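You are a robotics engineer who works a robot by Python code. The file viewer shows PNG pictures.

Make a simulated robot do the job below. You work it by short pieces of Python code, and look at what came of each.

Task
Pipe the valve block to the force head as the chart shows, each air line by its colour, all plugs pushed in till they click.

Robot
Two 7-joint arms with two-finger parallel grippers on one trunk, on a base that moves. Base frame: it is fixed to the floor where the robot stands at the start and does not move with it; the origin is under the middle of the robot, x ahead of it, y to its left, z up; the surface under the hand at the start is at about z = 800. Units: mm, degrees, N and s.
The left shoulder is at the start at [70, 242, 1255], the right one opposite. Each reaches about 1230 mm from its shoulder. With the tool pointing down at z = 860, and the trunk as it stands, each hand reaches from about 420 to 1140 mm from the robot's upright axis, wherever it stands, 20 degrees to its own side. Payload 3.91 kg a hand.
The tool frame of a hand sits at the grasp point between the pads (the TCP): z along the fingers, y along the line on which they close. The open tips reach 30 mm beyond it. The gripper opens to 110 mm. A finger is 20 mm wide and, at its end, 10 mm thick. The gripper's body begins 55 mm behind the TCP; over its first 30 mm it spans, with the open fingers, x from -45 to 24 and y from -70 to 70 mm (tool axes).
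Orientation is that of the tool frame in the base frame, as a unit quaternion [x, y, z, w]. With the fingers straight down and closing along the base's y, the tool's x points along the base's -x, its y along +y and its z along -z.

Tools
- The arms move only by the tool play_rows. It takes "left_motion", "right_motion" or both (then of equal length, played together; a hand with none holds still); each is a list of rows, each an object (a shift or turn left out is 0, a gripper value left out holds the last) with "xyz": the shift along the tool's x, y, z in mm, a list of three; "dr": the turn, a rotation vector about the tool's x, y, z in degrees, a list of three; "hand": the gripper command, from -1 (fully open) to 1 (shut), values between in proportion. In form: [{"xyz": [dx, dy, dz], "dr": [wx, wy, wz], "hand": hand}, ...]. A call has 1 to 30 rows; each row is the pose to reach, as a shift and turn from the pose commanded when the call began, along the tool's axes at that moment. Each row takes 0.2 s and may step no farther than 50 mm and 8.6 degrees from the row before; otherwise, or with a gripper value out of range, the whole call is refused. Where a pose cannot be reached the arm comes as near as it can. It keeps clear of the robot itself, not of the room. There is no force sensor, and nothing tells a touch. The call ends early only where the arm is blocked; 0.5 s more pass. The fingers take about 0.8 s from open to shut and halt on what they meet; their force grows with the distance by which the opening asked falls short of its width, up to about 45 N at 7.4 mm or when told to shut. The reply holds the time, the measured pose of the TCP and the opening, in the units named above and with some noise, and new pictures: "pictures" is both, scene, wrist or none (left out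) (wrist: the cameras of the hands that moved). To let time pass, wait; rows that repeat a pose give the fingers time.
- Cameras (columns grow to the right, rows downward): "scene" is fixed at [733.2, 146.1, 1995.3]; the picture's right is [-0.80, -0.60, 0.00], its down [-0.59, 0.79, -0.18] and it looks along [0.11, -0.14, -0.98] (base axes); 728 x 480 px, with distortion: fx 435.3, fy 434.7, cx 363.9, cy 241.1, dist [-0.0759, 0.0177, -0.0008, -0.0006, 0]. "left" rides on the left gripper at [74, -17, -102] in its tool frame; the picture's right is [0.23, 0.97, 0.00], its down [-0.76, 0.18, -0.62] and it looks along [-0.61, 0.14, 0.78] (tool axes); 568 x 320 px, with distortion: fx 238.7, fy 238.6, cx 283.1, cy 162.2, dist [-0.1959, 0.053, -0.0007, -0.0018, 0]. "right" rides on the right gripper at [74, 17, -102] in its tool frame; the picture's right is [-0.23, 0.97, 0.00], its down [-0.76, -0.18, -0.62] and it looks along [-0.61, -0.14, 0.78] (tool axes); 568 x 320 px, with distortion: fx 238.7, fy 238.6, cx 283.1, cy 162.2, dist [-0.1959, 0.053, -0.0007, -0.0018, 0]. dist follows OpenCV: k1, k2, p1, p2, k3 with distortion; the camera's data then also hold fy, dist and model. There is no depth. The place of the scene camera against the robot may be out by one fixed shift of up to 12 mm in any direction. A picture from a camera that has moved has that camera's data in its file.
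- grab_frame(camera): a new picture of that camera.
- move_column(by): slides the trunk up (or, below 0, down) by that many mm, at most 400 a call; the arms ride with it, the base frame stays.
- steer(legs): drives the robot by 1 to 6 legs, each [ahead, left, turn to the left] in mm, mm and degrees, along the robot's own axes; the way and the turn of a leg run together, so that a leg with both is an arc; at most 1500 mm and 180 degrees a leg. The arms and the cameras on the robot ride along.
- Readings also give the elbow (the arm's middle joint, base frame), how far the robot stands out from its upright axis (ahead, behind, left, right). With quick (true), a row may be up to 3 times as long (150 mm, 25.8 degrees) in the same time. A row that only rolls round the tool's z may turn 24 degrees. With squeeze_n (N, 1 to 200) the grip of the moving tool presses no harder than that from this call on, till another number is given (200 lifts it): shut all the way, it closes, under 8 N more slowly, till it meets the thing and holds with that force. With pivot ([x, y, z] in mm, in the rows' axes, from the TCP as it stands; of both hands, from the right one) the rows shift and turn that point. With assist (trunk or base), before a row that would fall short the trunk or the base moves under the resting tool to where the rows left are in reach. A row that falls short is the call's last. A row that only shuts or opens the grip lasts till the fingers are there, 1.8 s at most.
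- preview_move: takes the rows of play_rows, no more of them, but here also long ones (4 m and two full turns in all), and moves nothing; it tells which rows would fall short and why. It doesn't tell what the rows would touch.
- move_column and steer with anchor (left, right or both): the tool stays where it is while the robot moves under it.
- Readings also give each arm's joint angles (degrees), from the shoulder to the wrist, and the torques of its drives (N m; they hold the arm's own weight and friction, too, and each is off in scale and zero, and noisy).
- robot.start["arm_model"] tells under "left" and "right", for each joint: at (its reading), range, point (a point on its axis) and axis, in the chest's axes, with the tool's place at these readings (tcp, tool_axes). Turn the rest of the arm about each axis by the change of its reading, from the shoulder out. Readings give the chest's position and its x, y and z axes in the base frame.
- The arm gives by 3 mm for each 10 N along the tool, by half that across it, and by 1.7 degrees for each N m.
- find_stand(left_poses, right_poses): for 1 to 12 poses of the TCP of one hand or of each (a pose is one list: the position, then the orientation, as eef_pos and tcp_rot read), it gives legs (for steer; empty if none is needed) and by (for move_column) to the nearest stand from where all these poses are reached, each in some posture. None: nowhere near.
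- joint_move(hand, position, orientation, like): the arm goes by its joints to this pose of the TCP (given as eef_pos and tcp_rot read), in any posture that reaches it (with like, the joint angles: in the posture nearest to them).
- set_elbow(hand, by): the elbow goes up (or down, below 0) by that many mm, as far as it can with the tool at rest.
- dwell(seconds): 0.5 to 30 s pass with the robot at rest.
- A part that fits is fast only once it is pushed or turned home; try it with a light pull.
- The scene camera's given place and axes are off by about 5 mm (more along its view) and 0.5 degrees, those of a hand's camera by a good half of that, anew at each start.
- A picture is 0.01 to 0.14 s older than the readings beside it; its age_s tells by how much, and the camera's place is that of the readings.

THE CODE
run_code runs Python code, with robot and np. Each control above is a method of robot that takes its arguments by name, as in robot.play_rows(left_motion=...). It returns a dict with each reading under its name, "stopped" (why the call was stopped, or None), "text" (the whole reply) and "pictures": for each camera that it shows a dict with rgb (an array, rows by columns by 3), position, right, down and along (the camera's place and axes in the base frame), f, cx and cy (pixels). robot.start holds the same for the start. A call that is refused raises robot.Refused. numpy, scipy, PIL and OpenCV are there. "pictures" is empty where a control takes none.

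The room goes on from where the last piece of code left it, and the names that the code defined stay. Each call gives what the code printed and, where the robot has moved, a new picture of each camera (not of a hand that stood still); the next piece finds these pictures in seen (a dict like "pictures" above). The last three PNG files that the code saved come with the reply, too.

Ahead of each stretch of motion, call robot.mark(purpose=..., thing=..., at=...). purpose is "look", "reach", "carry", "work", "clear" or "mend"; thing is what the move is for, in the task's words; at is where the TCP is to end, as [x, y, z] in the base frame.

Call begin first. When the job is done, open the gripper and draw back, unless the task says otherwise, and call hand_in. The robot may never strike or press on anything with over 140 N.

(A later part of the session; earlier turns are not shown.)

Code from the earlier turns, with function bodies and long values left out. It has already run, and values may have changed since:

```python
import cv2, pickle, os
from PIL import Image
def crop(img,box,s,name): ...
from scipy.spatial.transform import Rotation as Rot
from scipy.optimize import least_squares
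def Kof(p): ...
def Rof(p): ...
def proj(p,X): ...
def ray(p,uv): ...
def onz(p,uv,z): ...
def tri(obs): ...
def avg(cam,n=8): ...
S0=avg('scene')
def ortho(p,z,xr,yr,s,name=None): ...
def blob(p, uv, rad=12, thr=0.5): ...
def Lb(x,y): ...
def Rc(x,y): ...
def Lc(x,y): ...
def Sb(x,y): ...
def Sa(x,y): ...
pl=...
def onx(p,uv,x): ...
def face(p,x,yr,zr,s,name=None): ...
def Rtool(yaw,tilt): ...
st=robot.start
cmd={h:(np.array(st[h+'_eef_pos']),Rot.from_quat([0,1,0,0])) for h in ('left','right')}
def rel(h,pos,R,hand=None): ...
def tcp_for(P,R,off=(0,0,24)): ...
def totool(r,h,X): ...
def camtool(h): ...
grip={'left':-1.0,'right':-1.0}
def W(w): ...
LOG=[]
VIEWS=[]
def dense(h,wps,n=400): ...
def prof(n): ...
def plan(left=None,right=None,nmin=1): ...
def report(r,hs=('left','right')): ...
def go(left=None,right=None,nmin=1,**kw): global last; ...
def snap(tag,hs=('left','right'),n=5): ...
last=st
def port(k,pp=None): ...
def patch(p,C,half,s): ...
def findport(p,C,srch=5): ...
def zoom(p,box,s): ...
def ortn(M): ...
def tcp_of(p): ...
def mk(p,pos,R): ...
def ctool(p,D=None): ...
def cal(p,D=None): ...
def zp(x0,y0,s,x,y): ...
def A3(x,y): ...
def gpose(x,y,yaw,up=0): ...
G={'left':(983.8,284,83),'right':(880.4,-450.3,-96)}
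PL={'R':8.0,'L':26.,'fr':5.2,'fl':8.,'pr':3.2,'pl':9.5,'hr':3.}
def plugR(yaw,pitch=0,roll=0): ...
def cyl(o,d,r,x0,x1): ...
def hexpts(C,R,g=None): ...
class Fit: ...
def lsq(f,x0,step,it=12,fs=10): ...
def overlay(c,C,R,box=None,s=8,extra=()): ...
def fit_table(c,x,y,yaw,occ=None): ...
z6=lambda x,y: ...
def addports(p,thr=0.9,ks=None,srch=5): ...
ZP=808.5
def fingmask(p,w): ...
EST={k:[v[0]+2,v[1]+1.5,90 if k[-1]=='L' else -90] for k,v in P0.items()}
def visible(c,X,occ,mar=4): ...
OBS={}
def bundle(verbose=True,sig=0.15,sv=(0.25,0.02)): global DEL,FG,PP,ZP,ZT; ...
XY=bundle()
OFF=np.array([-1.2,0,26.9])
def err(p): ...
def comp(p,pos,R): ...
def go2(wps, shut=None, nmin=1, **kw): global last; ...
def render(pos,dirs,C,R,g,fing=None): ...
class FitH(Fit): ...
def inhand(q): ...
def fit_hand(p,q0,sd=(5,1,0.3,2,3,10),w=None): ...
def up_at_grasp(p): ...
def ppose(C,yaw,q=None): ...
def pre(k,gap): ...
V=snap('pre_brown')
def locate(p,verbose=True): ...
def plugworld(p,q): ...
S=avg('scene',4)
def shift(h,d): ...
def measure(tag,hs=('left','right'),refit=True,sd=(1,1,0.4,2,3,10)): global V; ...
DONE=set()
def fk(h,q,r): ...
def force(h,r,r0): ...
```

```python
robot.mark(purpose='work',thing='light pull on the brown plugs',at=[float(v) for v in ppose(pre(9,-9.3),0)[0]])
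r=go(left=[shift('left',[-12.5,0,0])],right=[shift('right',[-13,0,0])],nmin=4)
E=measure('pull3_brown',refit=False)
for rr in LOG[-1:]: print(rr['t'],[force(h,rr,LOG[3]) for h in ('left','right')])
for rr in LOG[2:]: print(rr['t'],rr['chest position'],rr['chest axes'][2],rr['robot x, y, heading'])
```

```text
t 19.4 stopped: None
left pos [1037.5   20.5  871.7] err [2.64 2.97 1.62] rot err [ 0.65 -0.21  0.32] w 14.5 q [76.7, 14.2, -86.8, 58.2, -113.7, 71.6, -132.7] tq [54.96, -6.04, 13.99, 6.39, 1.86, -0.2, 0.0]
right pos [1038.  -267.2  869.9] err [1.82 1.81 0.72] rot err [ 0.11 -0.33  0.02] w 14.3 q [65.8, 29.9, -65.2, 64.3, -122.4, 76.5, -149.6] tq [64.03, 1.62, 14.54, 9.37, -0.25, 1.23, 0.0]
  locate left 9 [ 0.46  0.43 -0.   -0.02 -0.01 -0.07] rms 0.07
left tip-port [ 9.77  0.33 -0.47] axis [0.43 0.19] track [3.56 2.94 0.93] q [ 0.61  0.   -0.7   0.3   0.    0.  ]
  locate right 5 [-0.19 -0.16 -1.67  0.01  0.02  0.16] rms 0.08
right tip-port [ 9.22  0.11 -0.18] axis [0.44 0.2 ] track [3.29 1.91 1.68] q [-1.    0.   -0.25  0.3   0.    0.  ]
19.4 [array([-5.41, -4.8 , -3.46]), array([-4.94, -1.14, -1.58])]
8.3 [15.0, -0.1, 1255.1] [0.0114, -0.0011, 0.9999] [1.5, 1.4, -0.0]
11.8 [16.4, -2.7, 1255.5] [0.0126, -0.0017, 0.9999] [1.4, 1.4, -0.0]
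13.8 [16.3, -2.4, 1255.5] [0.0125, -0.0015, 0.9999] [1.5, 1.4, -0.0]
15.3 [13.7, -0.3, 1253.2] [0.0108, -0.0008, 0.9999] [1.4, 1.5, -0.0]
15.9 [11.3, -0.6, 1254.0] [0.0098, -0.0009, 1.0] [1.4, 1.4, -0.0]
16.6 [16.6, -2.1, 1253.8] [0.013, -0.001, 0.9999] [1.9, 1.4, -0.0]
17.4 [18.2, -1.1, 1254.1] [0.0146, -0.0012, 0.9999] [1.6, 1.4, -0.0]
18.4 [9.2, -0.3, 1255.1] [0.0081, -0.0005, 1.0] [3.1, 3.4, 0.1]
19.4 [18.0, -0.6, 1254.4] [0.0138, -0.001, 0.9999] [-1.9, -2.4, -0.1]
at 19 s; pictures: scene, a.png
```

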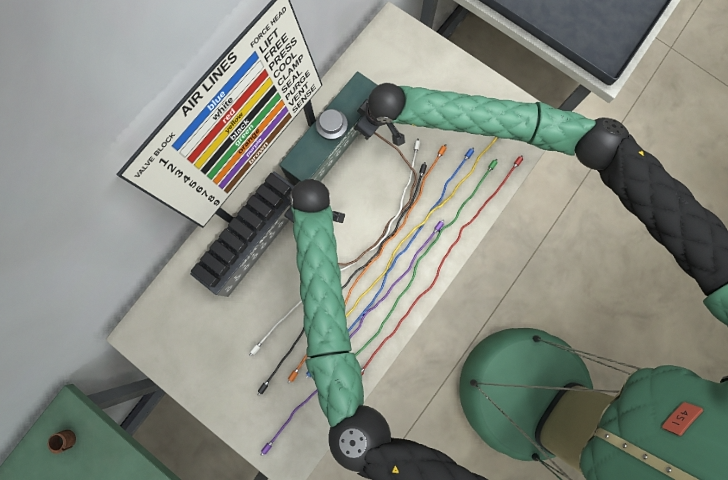

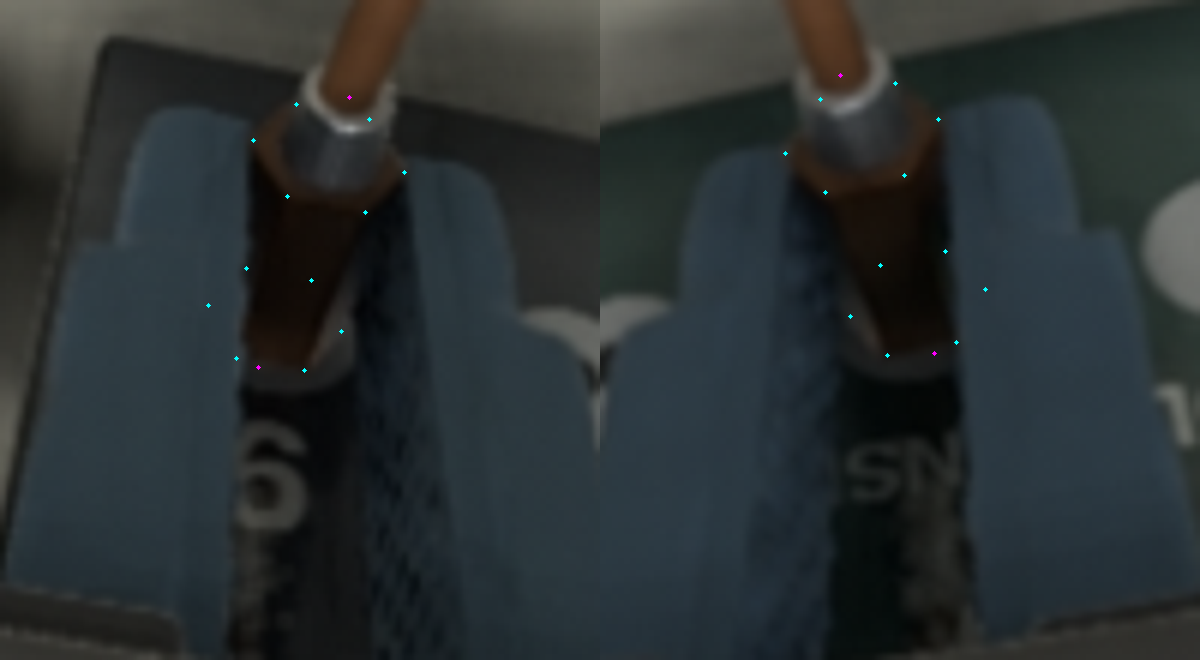

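```python
r=go(left=[shift('left',[-2.2,0,0])],right=[shift('right',[-2.2,0,0])],nmin=2)
E=measure('pull4_brown',refit=False)
for rr in LOG[-1:]: print(rr['t'],[force(h,rr,LOG[3]) for h in ('left','right')],rr['chest position'],rr['chest axes'][2],rr['robot x, y, heading'])
```

```text
t 20.3 stopped: None
left pos [1034.8   22.2  869.7] err [ 2.14  4.67 -0.38] rot err [ 0.34 -0.44  0.05] w 14.5 q [76.7, 14.8, -86.9, 59.3, -113.9, 71.4, -132.3] tq [56.42, -4.09, 14.63, 6.78, 1.91, 0.69, -0.03]
right pos [1032.9 -267.3  869.1] err [-1.08  1.71 -0.08] rot err [0.21 0.02 0.15] w 14.3 q [65.7, 30.4, -65.2, 65.4, -122.2, 76.9, -149.1] tq [68.19, 2.44, 16.84, 9.26, -0.59, 0.46, 0.06]
  locate left 9 [ 0.71 -0.78 -0.44 -0.02 -0.   -0.03] rms 0.08
left tip-port [ 6.44  0.36 -0.47] axis [0.25 0.45] track [2.32 3.16 0.79] q [ 0.61  0.   -0.7   0.3   0.    0.  ]
  locate right 6 [ 0.5  -0.18 -0.83  0.13  0.   -0.01] rms 0.06
right tip-port [ 3.27  0.07 -0.17] axis [0.45 0.01] track [-0.37  1.85  1.79] q [-1.    0.   -0.25  0.3   0.    0.  ]
20.3 [array([-9.74, -1.95,  0.21]), array([-1.68, -1.34,  1.48])] [17.6, -0.9, 1254.3] [0.014, -0.0013, 0.9999] [-0.9, -1.8, 0.1]
at 20 s; pictures: scene, right, left, a.png
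```

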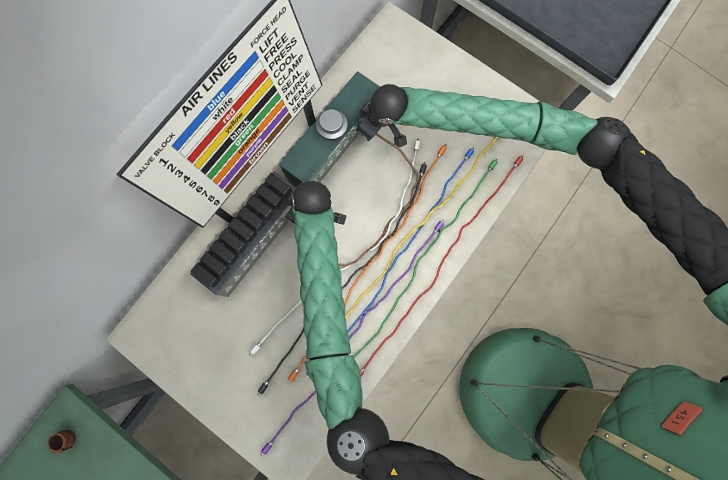

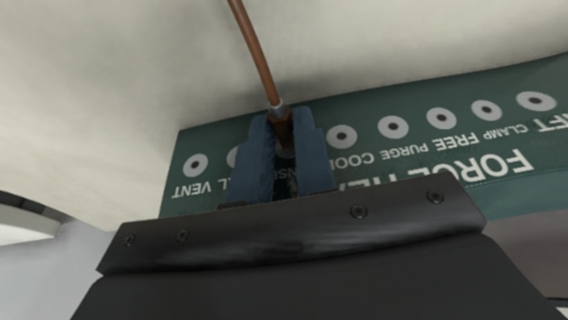

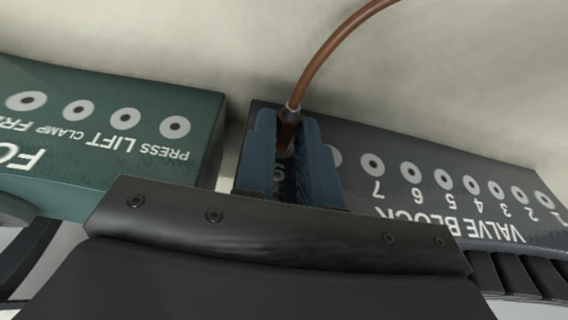

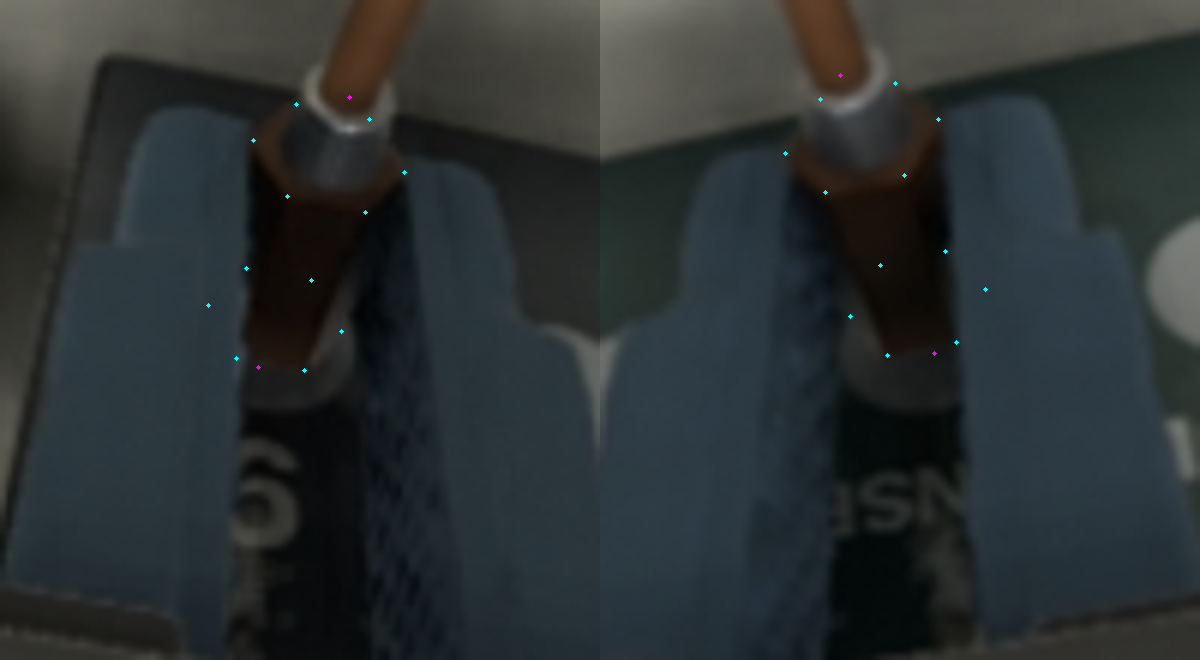

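```python
import io,contextlib
def quiet(f,*a,**k):
    with contextlib.redirect_stdout(io.StringIO()): return f(*a,**k)
def step(d,tag,r0,nmin=1):
    global E
    r=quiet(go,**{h:[shift(h,v)] for h,v in d.items()},nmin=nmin)
    E=quiet(measure,tag,tuple(d),refit=False)
    print(r['t'],'stop',r['stopped'],*[f"| {h} E {E[h]} trk {quiet(locate,V[h])[0][0]-cmd[h][0][0]:.1f} F {force(h,r,r0).round(1)}" for h in d],'chest',r['chest position'][0])
    return r
robot.mark(purpose='mend',thing='brown plugs freed by the pull: draw clear and press home again',at=[float(v) for v in ppose(pre(9,-9.3),0)[0]])
step({'left':[-9.5,0.3,0],'right':[-4.5,0,0]},'clear',LOG[3],3)
```

```text
21.8 stop None | left E [-7.11 -0.26  0.12] trk -1.6 F [ 0.1 -0.2 -0.7] | right E [-2.31 -0.76  0.82] trk -1.4 F [ 1.1  0.1 -1. ] chest 15.1
at 22 s; pictures: scene, right, left, a.png
```

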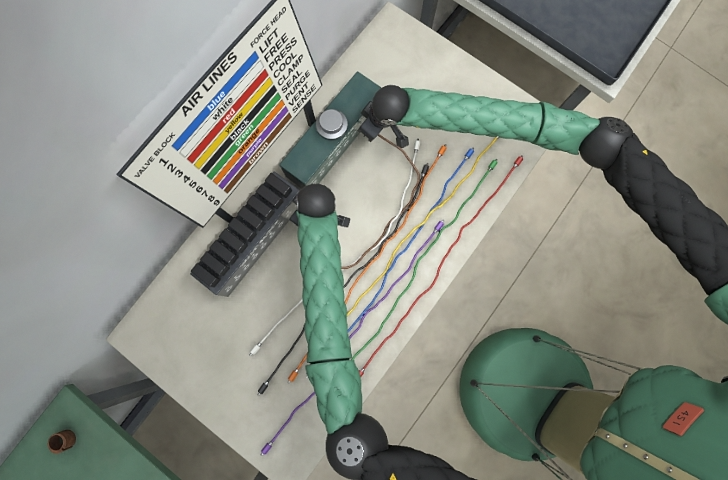

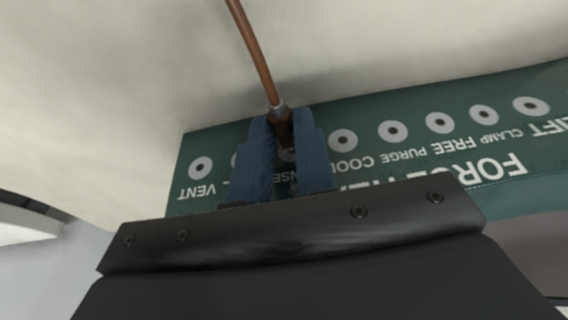

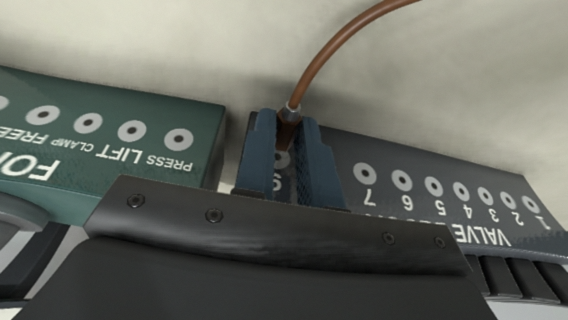

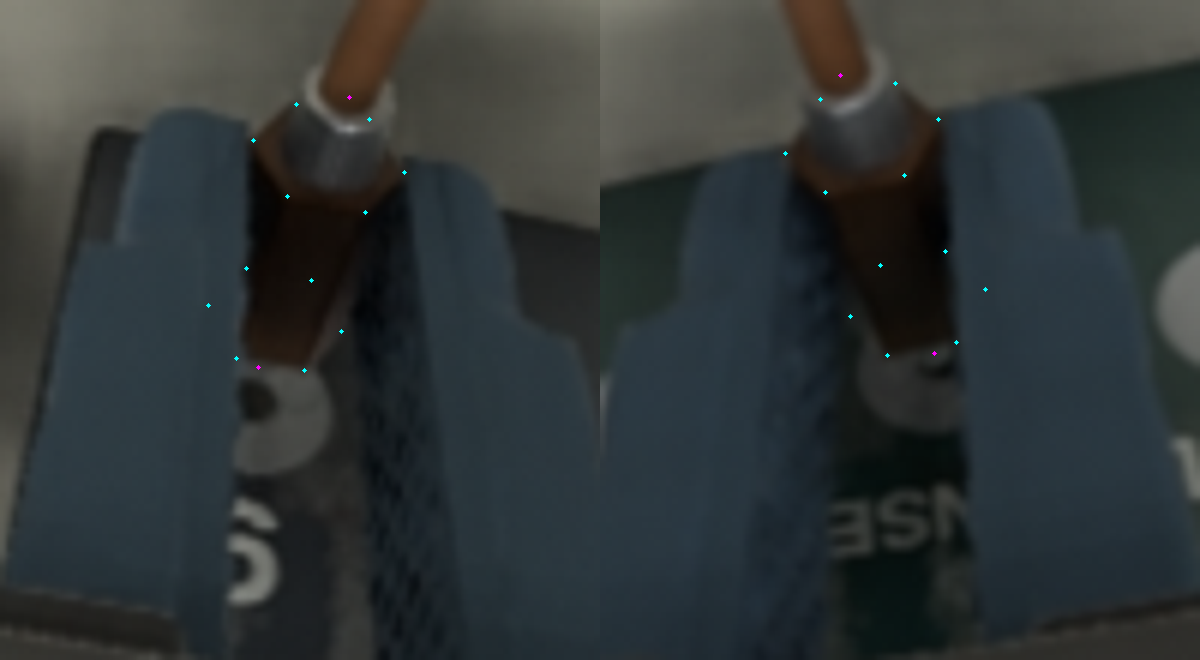

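```python
robot.mark(purpose='work',thing='press the brown plugs home till they click',at=[float(v) for v in ppose(pre(9,-9.3),0)[0]])
r0=last
step({'left':[9.6,0.5,-0.5],'right':[4.3,0.8,-1.0]},'in',r0,2)
for i in range(9): step({'left':[2,0,0],'right':[2,0,0]},'in',r0)
```

```text
22.8 stop None | left E [1.29 0.37 0.01] trk -2.7 F [1.3 0.1 2. ] | right E [ 1.67  0.11 -0.18] trk -1.7 F [ 2.4 -0.5 -1.2] chest 14.7
23.4 stop None | left E [ 3.21  0.32 -0.15] trk -2.7 F [ 5.8 -2.   1.4] | right E [ 2.07  0.16 -0.18] trk -3.3 F [ 2.4  1.5 -0.3] chest 14.2
23.9 stop None | left E [ 4.46  0.35 -0.15] trk -3.3 F [ 9.1 -1.6  2.2] | right E [ 3.58  0.13 -0.21] trk -3.7 F [ 5.1  0.5 -1.2] chest 13.4
24.4 stop None | left E [ 5.07  0.32 -0.18] trk -4.7 F [10.6 -1.9 -0.2] | right E [ 4.78  0.13 -0.26] trk -4.4 F [ 6.9  1.2 -0.2] chest 13.1
25.0 stop None | left E [ 8.07  0.32 -0.21] trk -3.8 F [ 9.3 -3.6 -2.1] | right E [ 8.07  0.14 -0.26] trk -3.1 F [ 6.   1.2 -0.8] chest 13.5
25.5 stop None | left E [ 9.17  0.33 -0.21] trk -4.7 F [10.6 -4.   1.7] | right E [ 8.98  0.15 -0.28] trk -4.2 F [ 8.2  1.  -0.4] chest 13.4
25.8 stop None | left E [ 9.75  0.36 -0.24] trk -6.0 F [15.6 -3.4  3.2] | right E [ 9.29  0.12 -0.28] trk -5.9 F [13.   1.4 -1.9] chest 11.5
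26.2 stop None | left E [ 9.77  0.33 -0.27] trk -7.9 F [22.9 -4.3 -0.1] | right E [ 9.26  0.16 -0.27] trk -7.8 F [16.   1.3 -0.4] chest 10.1
26.8 stop None | left E [ 9.78  0.33 -0.34] trk -9.7 F [30.3 -7.4 -2.2] | right E [ 9.29  0.17 -0.36] trk -9.5 F [22.   1.4  4.1] chest 6.7
27.3 stop None | left E [ 9.85  0.35 -0.44] trk -11.5 F [36.2 -7.1 -1.1] | right E [ 9.33  0.19 -0.44] trk -11.4 F [25.2  1.6  2.3] chest 5.9
at 27 s; pictures: scene, right, left, a.png
```

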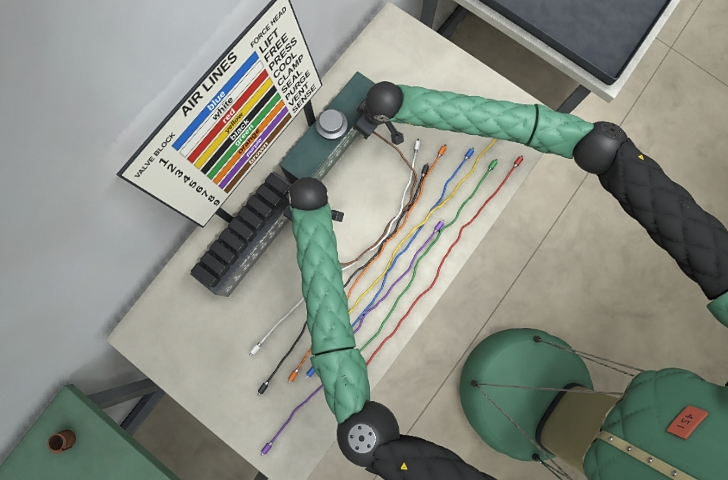

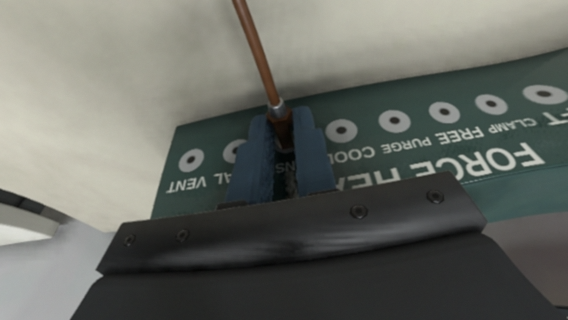

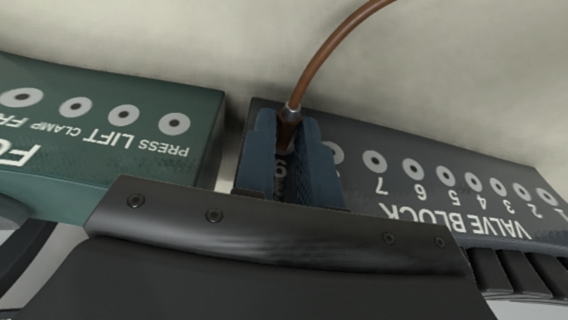

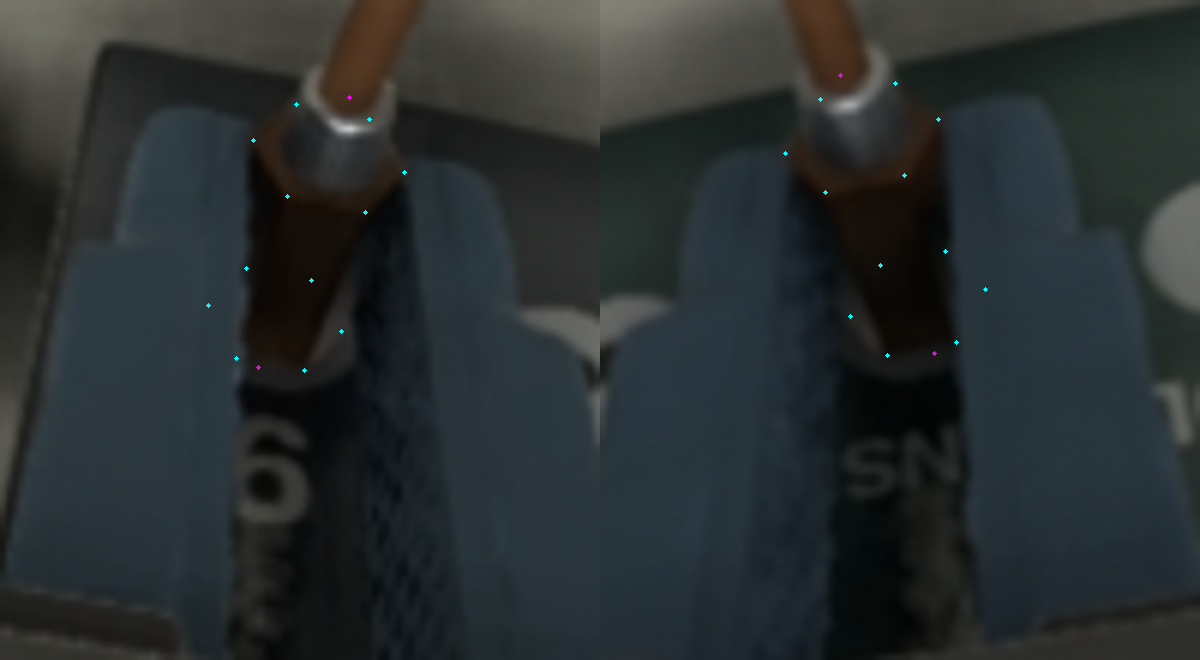

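```python
robot.mark(purpose='work',thing='light pull on the brown plugs',at=[float(v) for v in ppose(pre(9,-9.3),0)[0]])
full={h:E[h][0] for h in E}
step({'left':[-12.5,0,0],'right':[-12.4,0,0]},'pull',r0,4)
act=['left','right']
for i in range(5):
    step({h:[-1,0,0] for h in act},'pull',r0)
    act=[h for h in act if full[h]-E[h][0]<0.4]
    if not act: break
```

```text
28.3 stop None | left E [10.07  0.35 -0.44] trk 0.5 F [-1.3 -1.9 -2.5] | right E [ 9.57  0.14 -0.52] trk 0.6 F [ 3.1 -0.  -4.8] chest 15.3
28.8 stop None | left E [10.03  0.36 -0.42] trk 1.3 F [-8.  -1.9 -0.1] | right E [ 9.51  0.11 -0.52] trk 1.4 F [-2.7 -0.2 -4. ] chest 16.7
29.3 stop None | left E [ 9.72  0.35 -0.41] trk 2.0 F [-10.5  -2.2   2.8] | right E [ 9.48  0.12 -0.51] trk 2.3 F [-4.5  1.3 -3.5] chest 17.2
29.8 stop None | left E [ 9.03  0.35 -0.42] trk 2.3 F [-10.   -2.8   1.6] | right E [ 8.7   0.11 -0.5 ] trk 2.5 F [-7.1  0.1 -0.1] chest 17.8
at 30 s; pictures: scene, a.png
```

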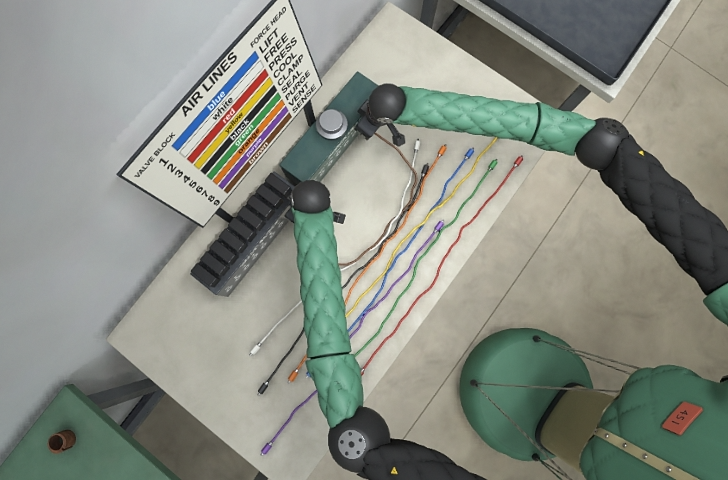

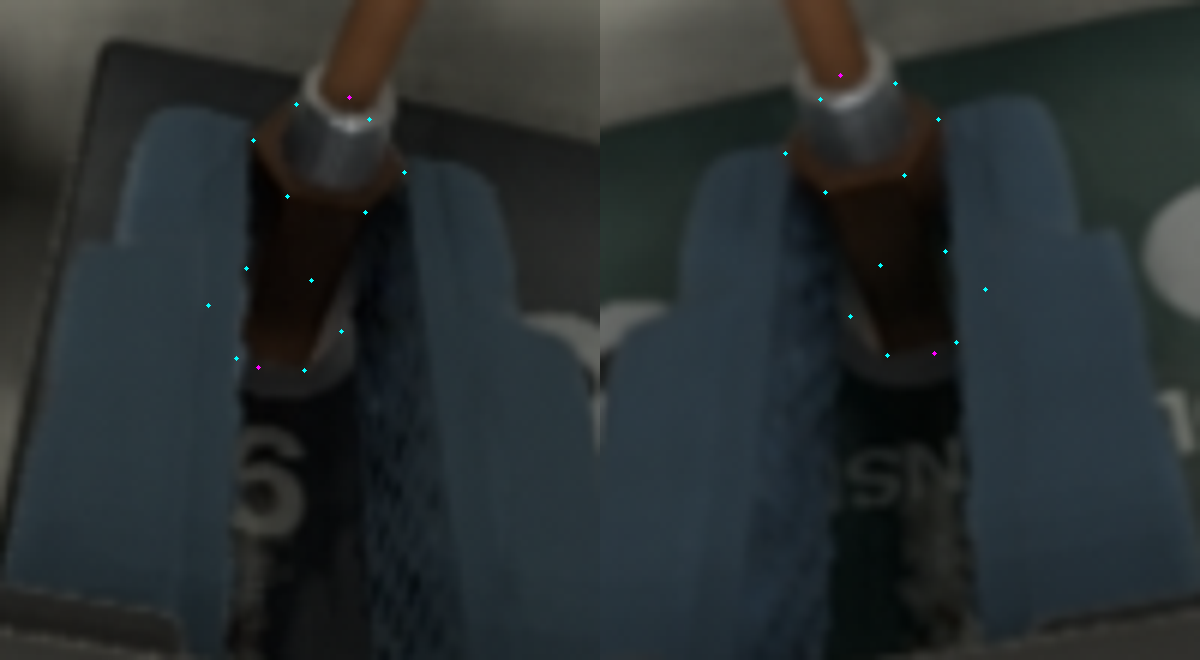

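```python
robot.mark(purpose='work',thing='press the brown plugs home, then a light pull',at=[float(v) for v in ppose(pre(9,-9.3),0)[0]])
step({'left':[11,0,0],'right':[11.3,0,0]},'push',r0,3)
step({'left':[-8.3,0,0],'right':[-8.6,0,0]},'pull',r0,3)
cs=dict(S); 
S=avg('scene',4); ortho(S,808,(580,1120),(-620,620),1.35,'b.png');
```

```text
30.7 stop None | left E [10.05  0.36 -0.52] trk -7.1 F [17.6 -5.8  2.5] | right E [ 9.61  0.13 -0.6 ] trk -7.3 F [14.6  0.1  2.4] chest 11.0
31.5 stop None | left E [10.05  0.33 -0.45] trk 0.8 F [-2.  -5.  -2.6] | right E [ 9.54  0.09 -0.54] trk 0.8 F [-1.1  0.5 -3.8] chest 15.9
at 32 s; pictures: scene, a.png, b.png
```

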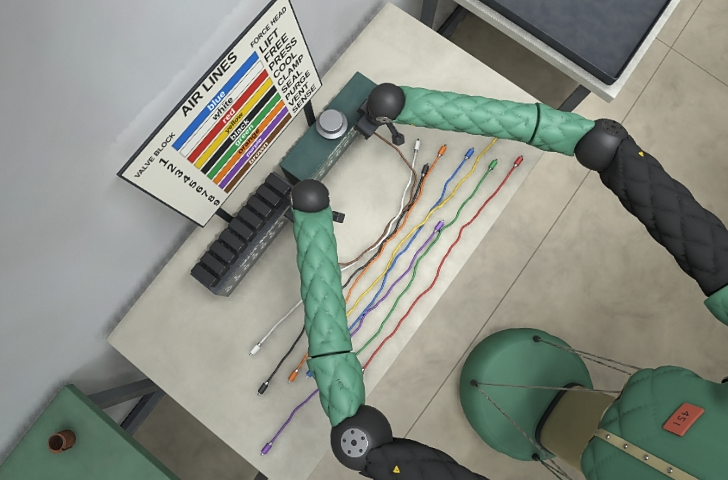

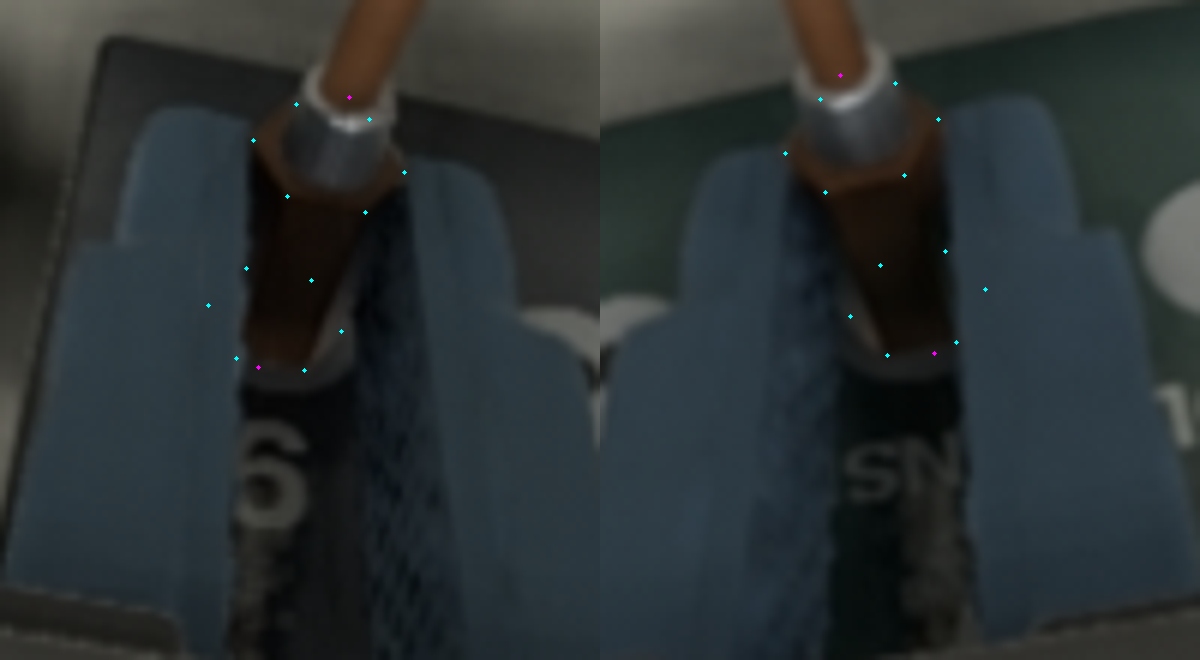

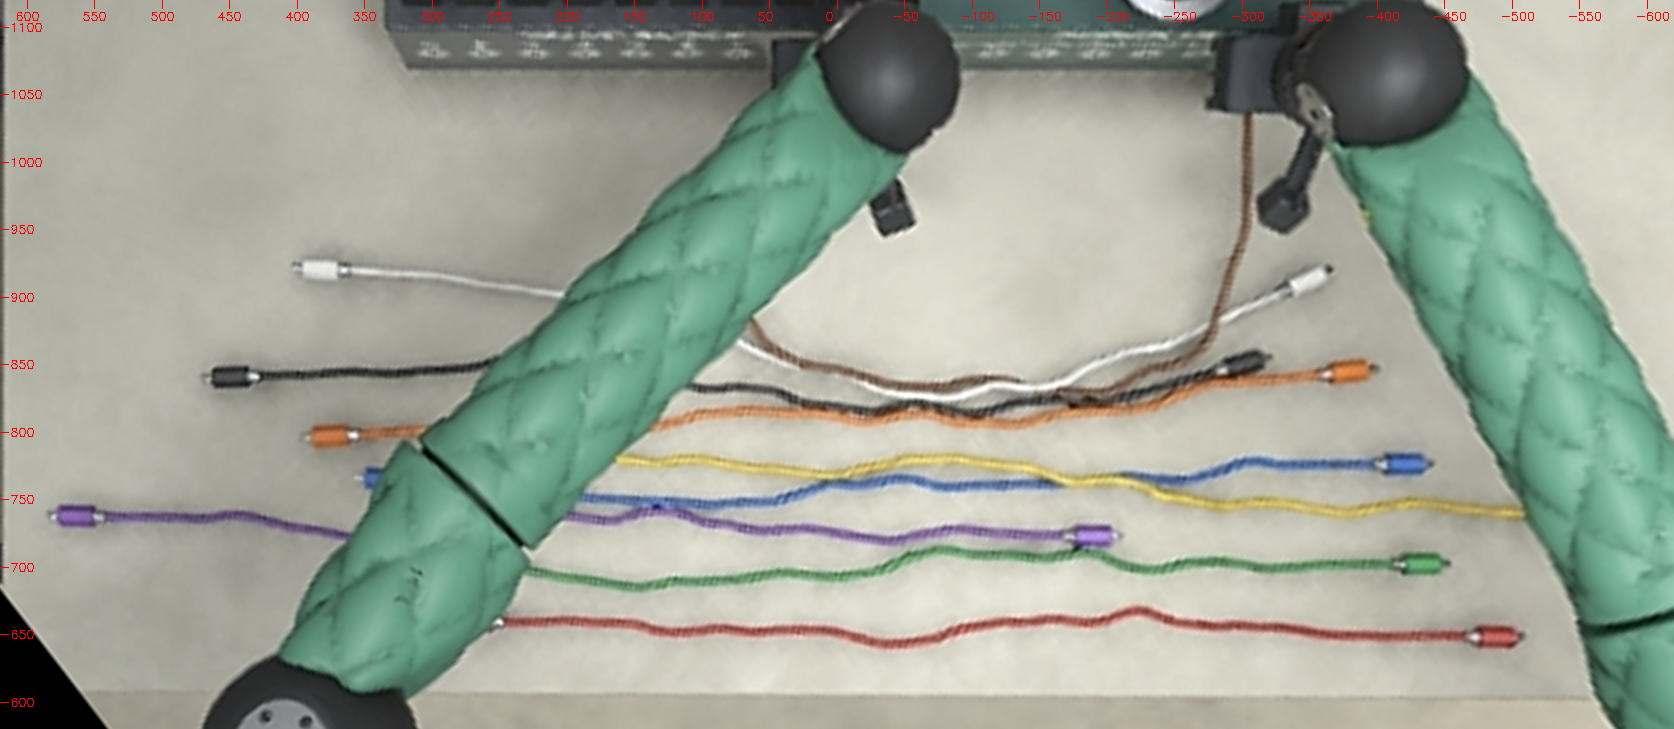

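```python
for k,o in OBS.items():
    i,uv,f=o[-1]; X=onz(cal(VIEWS[i]),uv,ZP)[0]; EST[k]=[*(XY[k] if k in XY else X[:2]),float(np.median([q[2][2] for q in o]))]
class FitS(Fit):
    def __init__(s,c,C,R,occ=None,ss=4,pad=4):
        uv=proj(c,hexpts(C,R)); s.c=c; s.ss=ss; Hh,Ww=c['rgb'].shape[:2]
        s.u0,s.v0=np.maximum(np.floor(uv.min(0)-pad).astype(int),0); s.u1,s.v1=np.minimum(np.ceil(uv.max(0)+pad).astype(int),[Ww,Hh])
        us=s.u0-.5+(np.arange((s.u1-s.u0)*ss)+.5)/ss; vs=s.v0-.5+(np.arange((s.v1-s.v0)*ss)+.5)/ss
        U,Vv=np.meshgrid(us,vs); s.sh=U.shape; s.d=ray(c,np.c_[U.ravel(),Vv.ravel()])
        s.img=c['rgb'][s.v0:s.v1,s.u0:s.u1].astype(float); H,Wd=s.img.shape[:2]
        m=np.zeros((H,Wd),np.uint8); cv2.fillConvexPoly(m,cv2.convexHull((uv-[s.u0,s.v0]).round().astype(np.int32)),1)
        s.m=cv2.dilate(m,cv2.getStructuringElement(cv2.MORPH_ELLIPSE,(2*pad-1,2*pad-1)))>0
        yy,xx=np.mgrid[:H,:Wd]; s.xx=xx/Wd-.5; s.yy=yy/H-.5
def fit_scene(c,x,y,yaw):
    for rep in range(2):
        F=FitS(c,np.array([x,y,ZP]),plugR(yaw))
        (x,y,yaw),e=lsq(lambda q:F.res(np.array([q[0],q[1],ZP]),plugR(q[2]),blur=0.6),[x,y,yaw],[.8,.8,3.])
    return np.array([x,y,yaw,e])
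S0['h']='scene'; X3=[];U2=[]
for k,o in pl.items():
    uv=[u for p,u in o if p is S0][0]; x0=onz(S0,uv,ZP)[0]; f=fit_scene(S0,x0[0],x0[1],EST[k][2])
    X3.append([*EST[k][:2],ZP]);U2.append(proj(S0,[f[0],f[1],ZP])[0])
X3=np.array(X3);U2=np.array(U2)
def scam(x,p=S0): return mk(dict(p,h='scene'),S0['position']+x[:3],Rot.from_rotvec(x[3:],degrees=True).apply(Rof(S0)))
s=least_squares(lambda x:np.r_[((proj(scam(x),X3)-U2)/0.2).ravel(),x[:3]/10,x[3:]/0.5],np.zeros(6),loss='soft_l1'); SX=s.x
print(SX,(proj(scam(SX),X3)-U2).round(1).tolist())
def scene(name='b.png',xr=(580,1100),yr=(-600,620),s=1.38):
    global SC
    SC=scam(SX,avg('scene',6)); im=ortho(SC,ZP,xr,yr,s)
    for k,v in EST.items():
        cv2.drawMarker(im,(int((yr[1]-v[1])*s),int((xr[1]-v[0])*s)),(0,255,255),0,7,1)
    Image.fromarray(im).save(name)
del EST['brownL'],EST['brownR']
scene()
for k,g in {'whiteL':(912.6,393,88),'whiteR':(906,-324,-62),'blackR':(848,-277,-75),'orangeR':(839,-353,-85)}.items(): print(k,fit_scene(SC,*g))
```

```text
[ -5.31  -1.85 -14.65   0.76   0.01   0.2 ] [[-0.1, -0.1], [0.0, 0.0], [0.0, 0.1], [-0.1, 0.0], [-0.0, 0.1], [0.1, -0.1], [-0.4, 0.3], [0.2, -0.1], [0.1, -0.1], [-0.2, -0.1], [-0.1, 0.1], [-0.0, 0.0], [-0.0, 0.1], [0.1, 0.2], [0.3, -0.3]]
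whiteL [913.1  393.71  86.43   4.78]
whiteR [ 905.48 -322.94  -63.81    4.63]
blackR [ 848.4  -275.24  -78.75    9.09]
orangeR [ 839.17 -354.41  -84.04    4.42]
at 32 s; pictures: b.png
```

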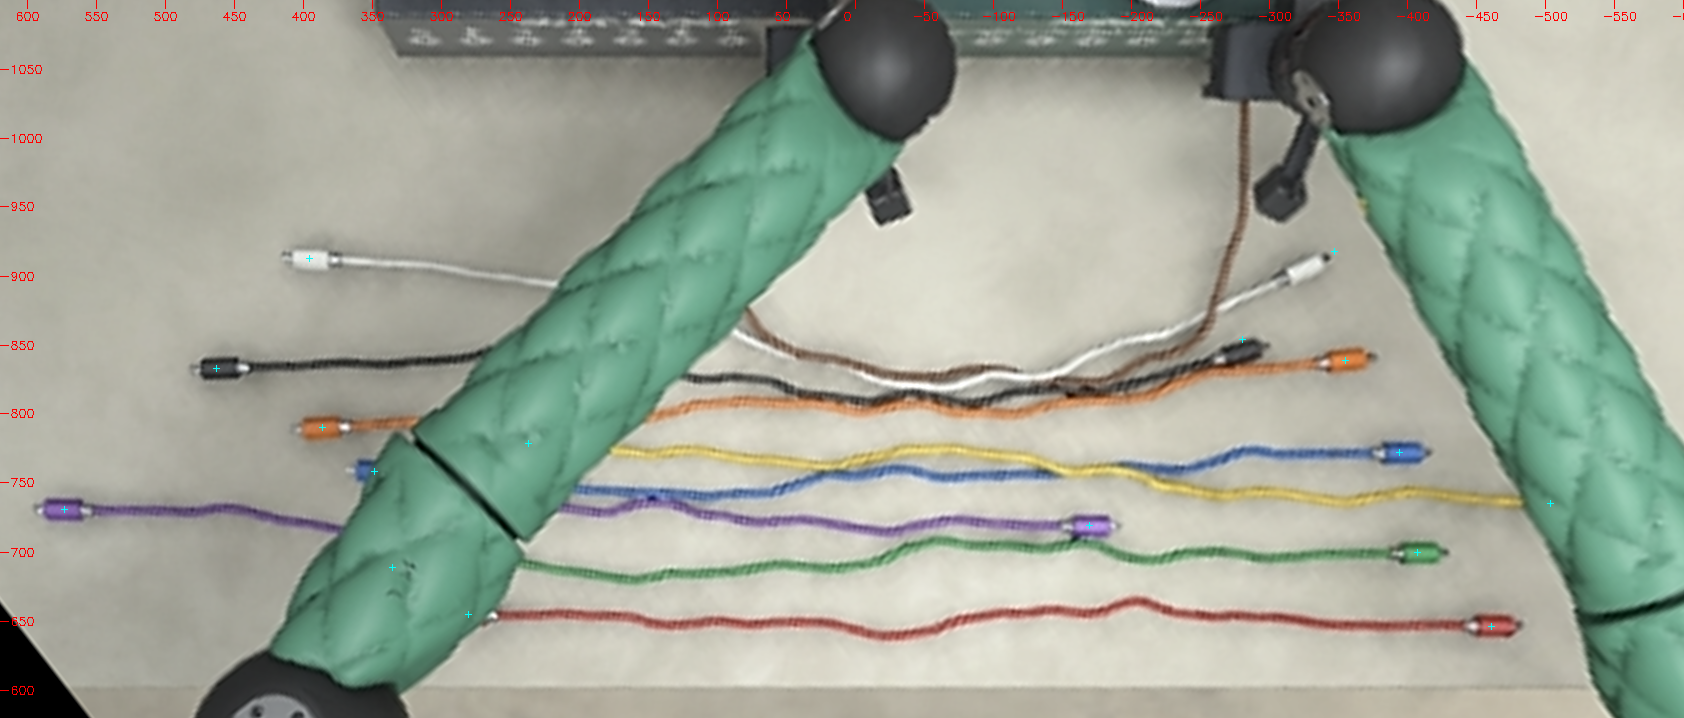

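```python
WO=25
def plugpos(h): return cmd[h][0]+cmd[h][1].apply(OFF)
def release_and(wps):
    # open a little, rise off the plug, then flow on along wps
    global last
    for h in wps: grip[h]=W(WO)
    full={h:[shift(h,[-7,0,30])]+wps[h] for h in wps}
    rows,ends=plan(full.get('left'),full.get('right'))
    for h in rows: rows[h]=[{'hand':W(WO)}]+rows[h]
    r=robot.play_rows(**{h+'_motion':v for h,v in rows.items()})
    for h,e in ends.items(): cmd[h]=(e[0],e[1]); grip[h]=e[2]
    last=r; LOG.append(r); report(r,list(rows))
    if r['stopped']: print(r['text'])
def hover_measure(tag,hs=('left','right')):
    global V
    V=snap(tag,hs); ims=[]
    for h in hs:
        c=cal(V[h]); occ=fingmask(V[h],last[h+'_grip_width']); f=fit_table(c,*G[h],occ)
        print(h,'guess',np.round(G[h],1),'fit',np.round(f,2),'track',err(V[h])[0],'reading',np.array(last[h+'_eef_pos'])-cmd[h][0]); G[h]=f[:3]
        ims.append(overlay(c,np.array([f[0],f[1],ZP]),plugR(f[2]),box=(215,30,355,170),s=6))
    Image.fromarray(np.hstack(ims)).save('a.png')
G={'left':(913.1,393.7,86.4),'right':(905.5,-323,-63.8)}
DONE|={9,'SENSE'}
robot.mark(purpose='reach',thing='white air line, both plugs',at=[float(v) for v in gpose(*G['left'])[0]])
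release_and({'left':[ppose([985,130,900],15),ppose([925,350,875],72),gpose(*G['left'],25)],
             'right':[ppose([990,-285,893],-15),ppose([920,-318,868],-55),gpose(*G['right'],25)]})
hover_measure('hov_white')
```

```text
t 36.0 stopped: None
left pos [911.9 388.9 860.5] err [-0.66  3.75  2.2 ] rot err [ 0.02 -0.07 -0.01] w 25.2 q [70.9, 43.1, -81.2, 77.8, -116.8, 90.6, -58.5] tq [50.72, 7.86, 16.93, 3.82, -0.04, 0.28, 0.13]
right pos [ 900.7 -312.4  859.7] err [-1.02  2.91  1.4 ] rot err [-0.27 -0.05  0.29] w 25.3 q [57.2, 38.0, -60.5, 84.2, -132.3, 97.4, -79.6] tq [59.78, 4.12, 18.18, 10.24, -0.73, 0.17, 0.05]
left guess [913.1 393.7  86.4] fit [915.43 391.9   85.81   6.17] track [0.99 2.63 0.31] reading [-0.66  3.75  2.2 ]
right guess [ 905.5 -323.   -63.8] fit [ 906.09 -320.05  -64.01    3.6 ] track [-0.43  3.22  1.36] reading [-1.02  2.91  1.4 ]
at 36 s; pictures: scene, right, left, a.png
```

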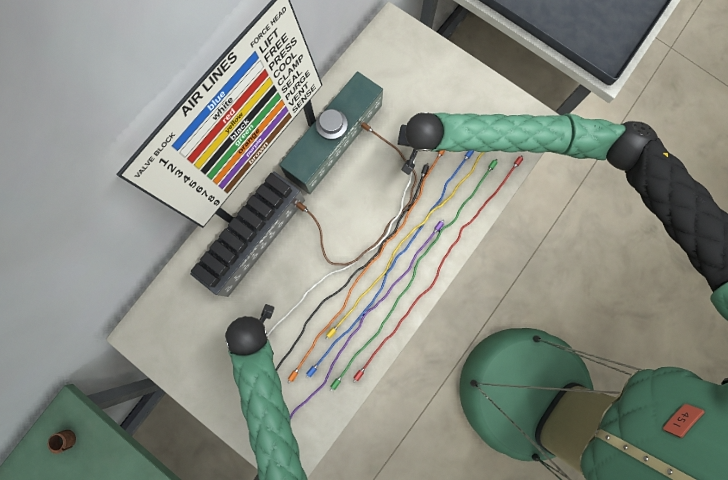

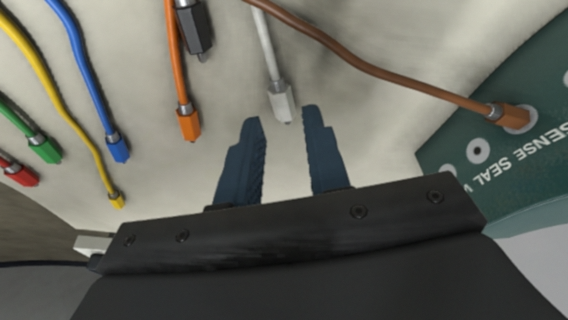

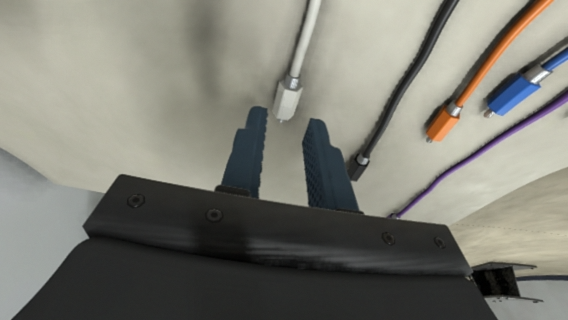

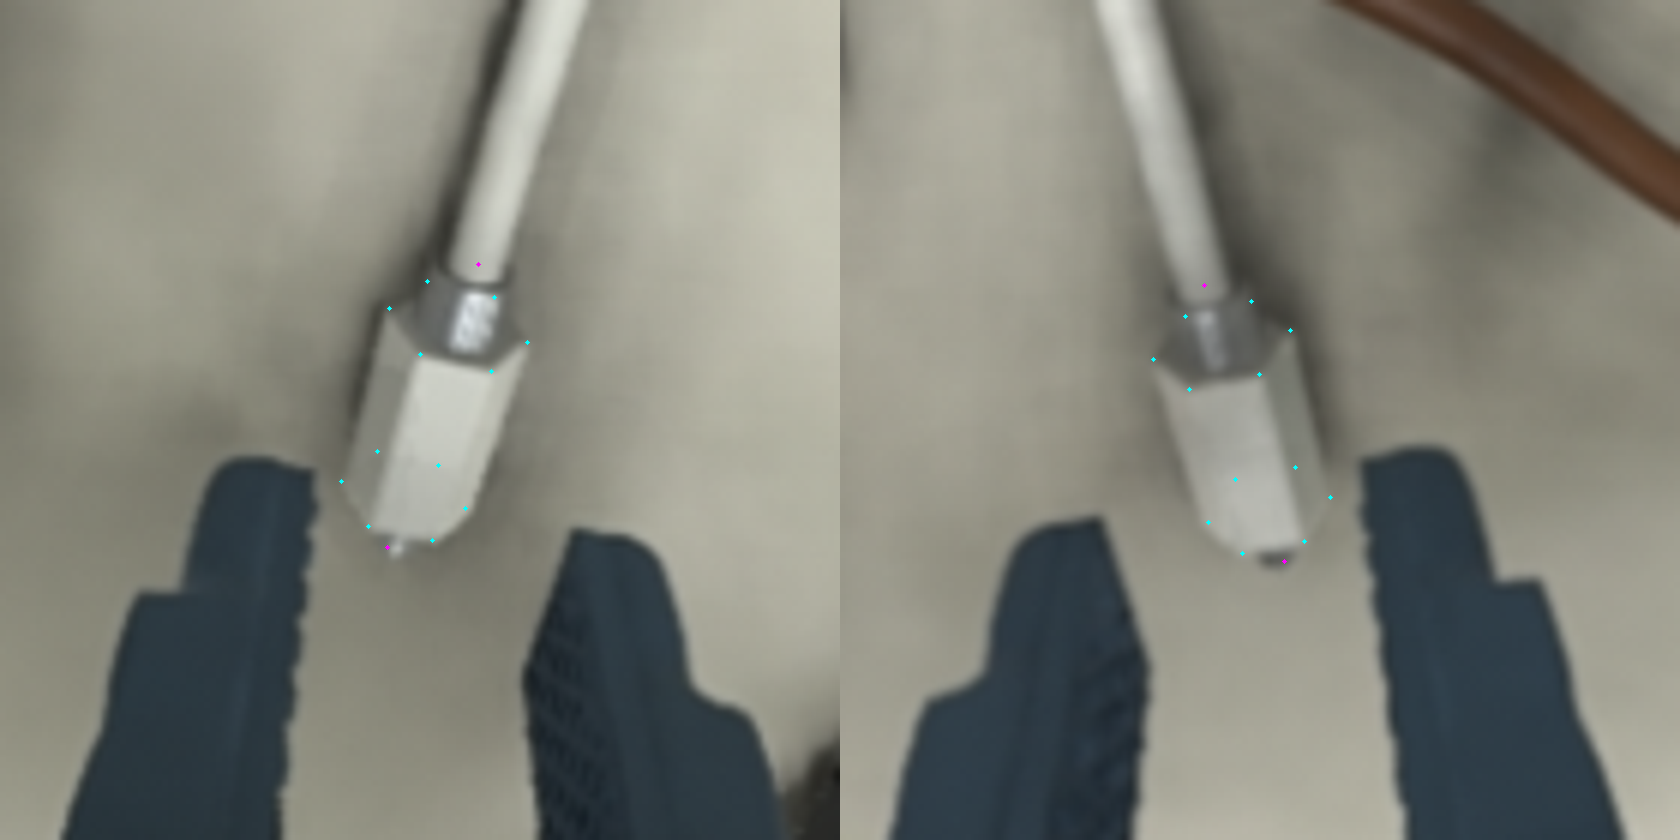

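```python
def fuse(p):
    # camera with the position averaged between its own data and the TCP reading
    c=cal(p); pos,R=tcp_of(p); d=(np.array(p['read'][p['h']+'_eef_pos'])-pos)/2
    c['position']=c['position']+d; return c,pos+d,R
p=V['right']; addports(p,0.9,['SEAL','VENT','COOL']); c=locate(p)[2]
C=port('SENSE')-[PL['L']/2,0,0]; F=Fit(c,C,plugR(0))
q,e=lsq(lambda q:F.res(C+q[:3]*[1,0,0],plugR(q[3],q[4],q[5])),np.zeros(6),[.3,.3,.3,1,1,2]); print(q,e)
Image.fromarray(overlay(c,C,plugR(0),box=(470,85,550,150),s=14,extra=[port('SENSE')])).save('a.png')
```

```text
hov_white right SEAL 0.98 [ 0.    0.54 -0.97]
  locate right 1 [ 0.09 -0.51  0.82 -0.02 -0.02 -0.01] rms 0.01
[-1.29  0.    0.   -0.16  1.42 -4.07] 5.502006868971267
at 36 s; pictures: a.png
```

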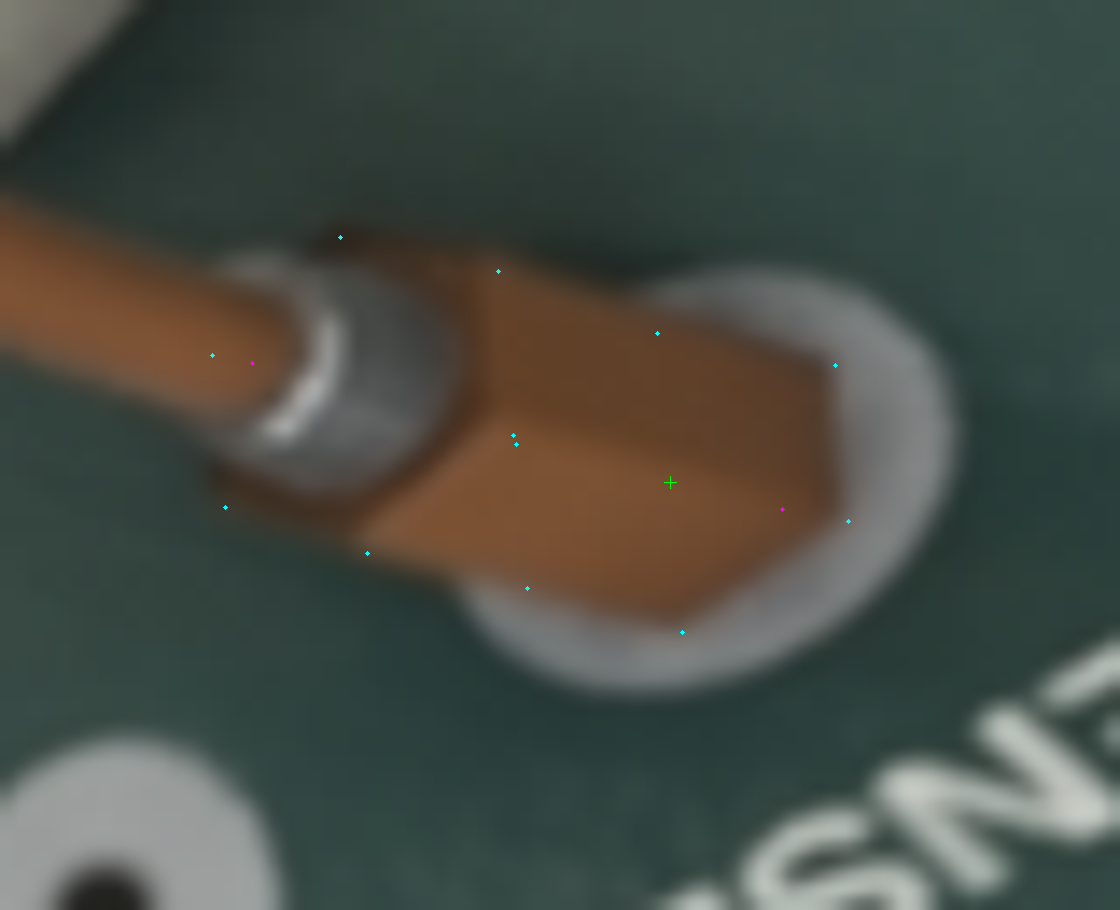

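```python
class FitP(Fit):
    def res(s,P,gap,R,g=None,blur=0.75,rr=10.5):
        g=g or PL; C=P-[gap,0,0]-R.apply([g['L']/2,0,0])
        t=(P[0]-s.c['position'][0])/s.d[:,0]; X=s.c['position']+s.d*t[:,None]
        l0=np.where(np.hypot(X[:,1]-P[1],X[:,2]-P[2])<rr,30,0)
        lab=render(s.c['position'],s.d,C,R,g,(t,l0)).reshape(s.sh); H,Wd=s.m.shape
        def soft(k,b=blur): return cv2.GaussianBlur(cv2.resize(k.astype(np.float32),(Wd,H),interpolation=cv2.INTER_AREA),(0,0),b)
        B=[]
        for k in np.unique(lab):
            b=soft(lab==k); B.append(b)
            if k<7 or k==30: B+=[b*s.yy,b*s.xx]
        A=np.stack([b[s.m] for b in B],1); Y=s.img[s.m]
        co=np.linalg.solve(A.T@A+1e-2*np.eye(A.shape[1]),A.T@Y)
        s.syn=np.zeros_like(s.img); s.syn[s.m]=A@co
        e=Y-A@co; l=e.mean(1,keepdims=True)
        return np.c_[l*0.8,(e-l)*1.5].ravel()
P=port('SENSE'); F=FitP(c,C,plugR(0),None,5,9)
f=lambda q:F.res(P+[0,q[0],q[1]],q[2],plugR(q[3],q[4],q[5]),dict(PL,R=q[6],L=q[7]),rr=q[8])
q,e=lsq(f,[0,0,0.5,0,0,0,7.7,25.8,10.5],[.2,.2,.3,1,1,2,.15,.3,.15],it=25); print(q,e); f(q)
im=np.hstack([F.img,F.syn,128+3*(F.img-F.syn)*F.m[...,None]]).clip(0,255).astype(np.uint8)
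Image.fromarray(im).resize((im.shape[1]*8,im.shape[0]*8),Image.BICUBIC).save('a.png')
```

```text
[ 0.06  0.02  0.23  1.74  3.86 -3.27  7.95 24.25 10.47] 3.752495018313788
at 36 s; pictures: a.png
```

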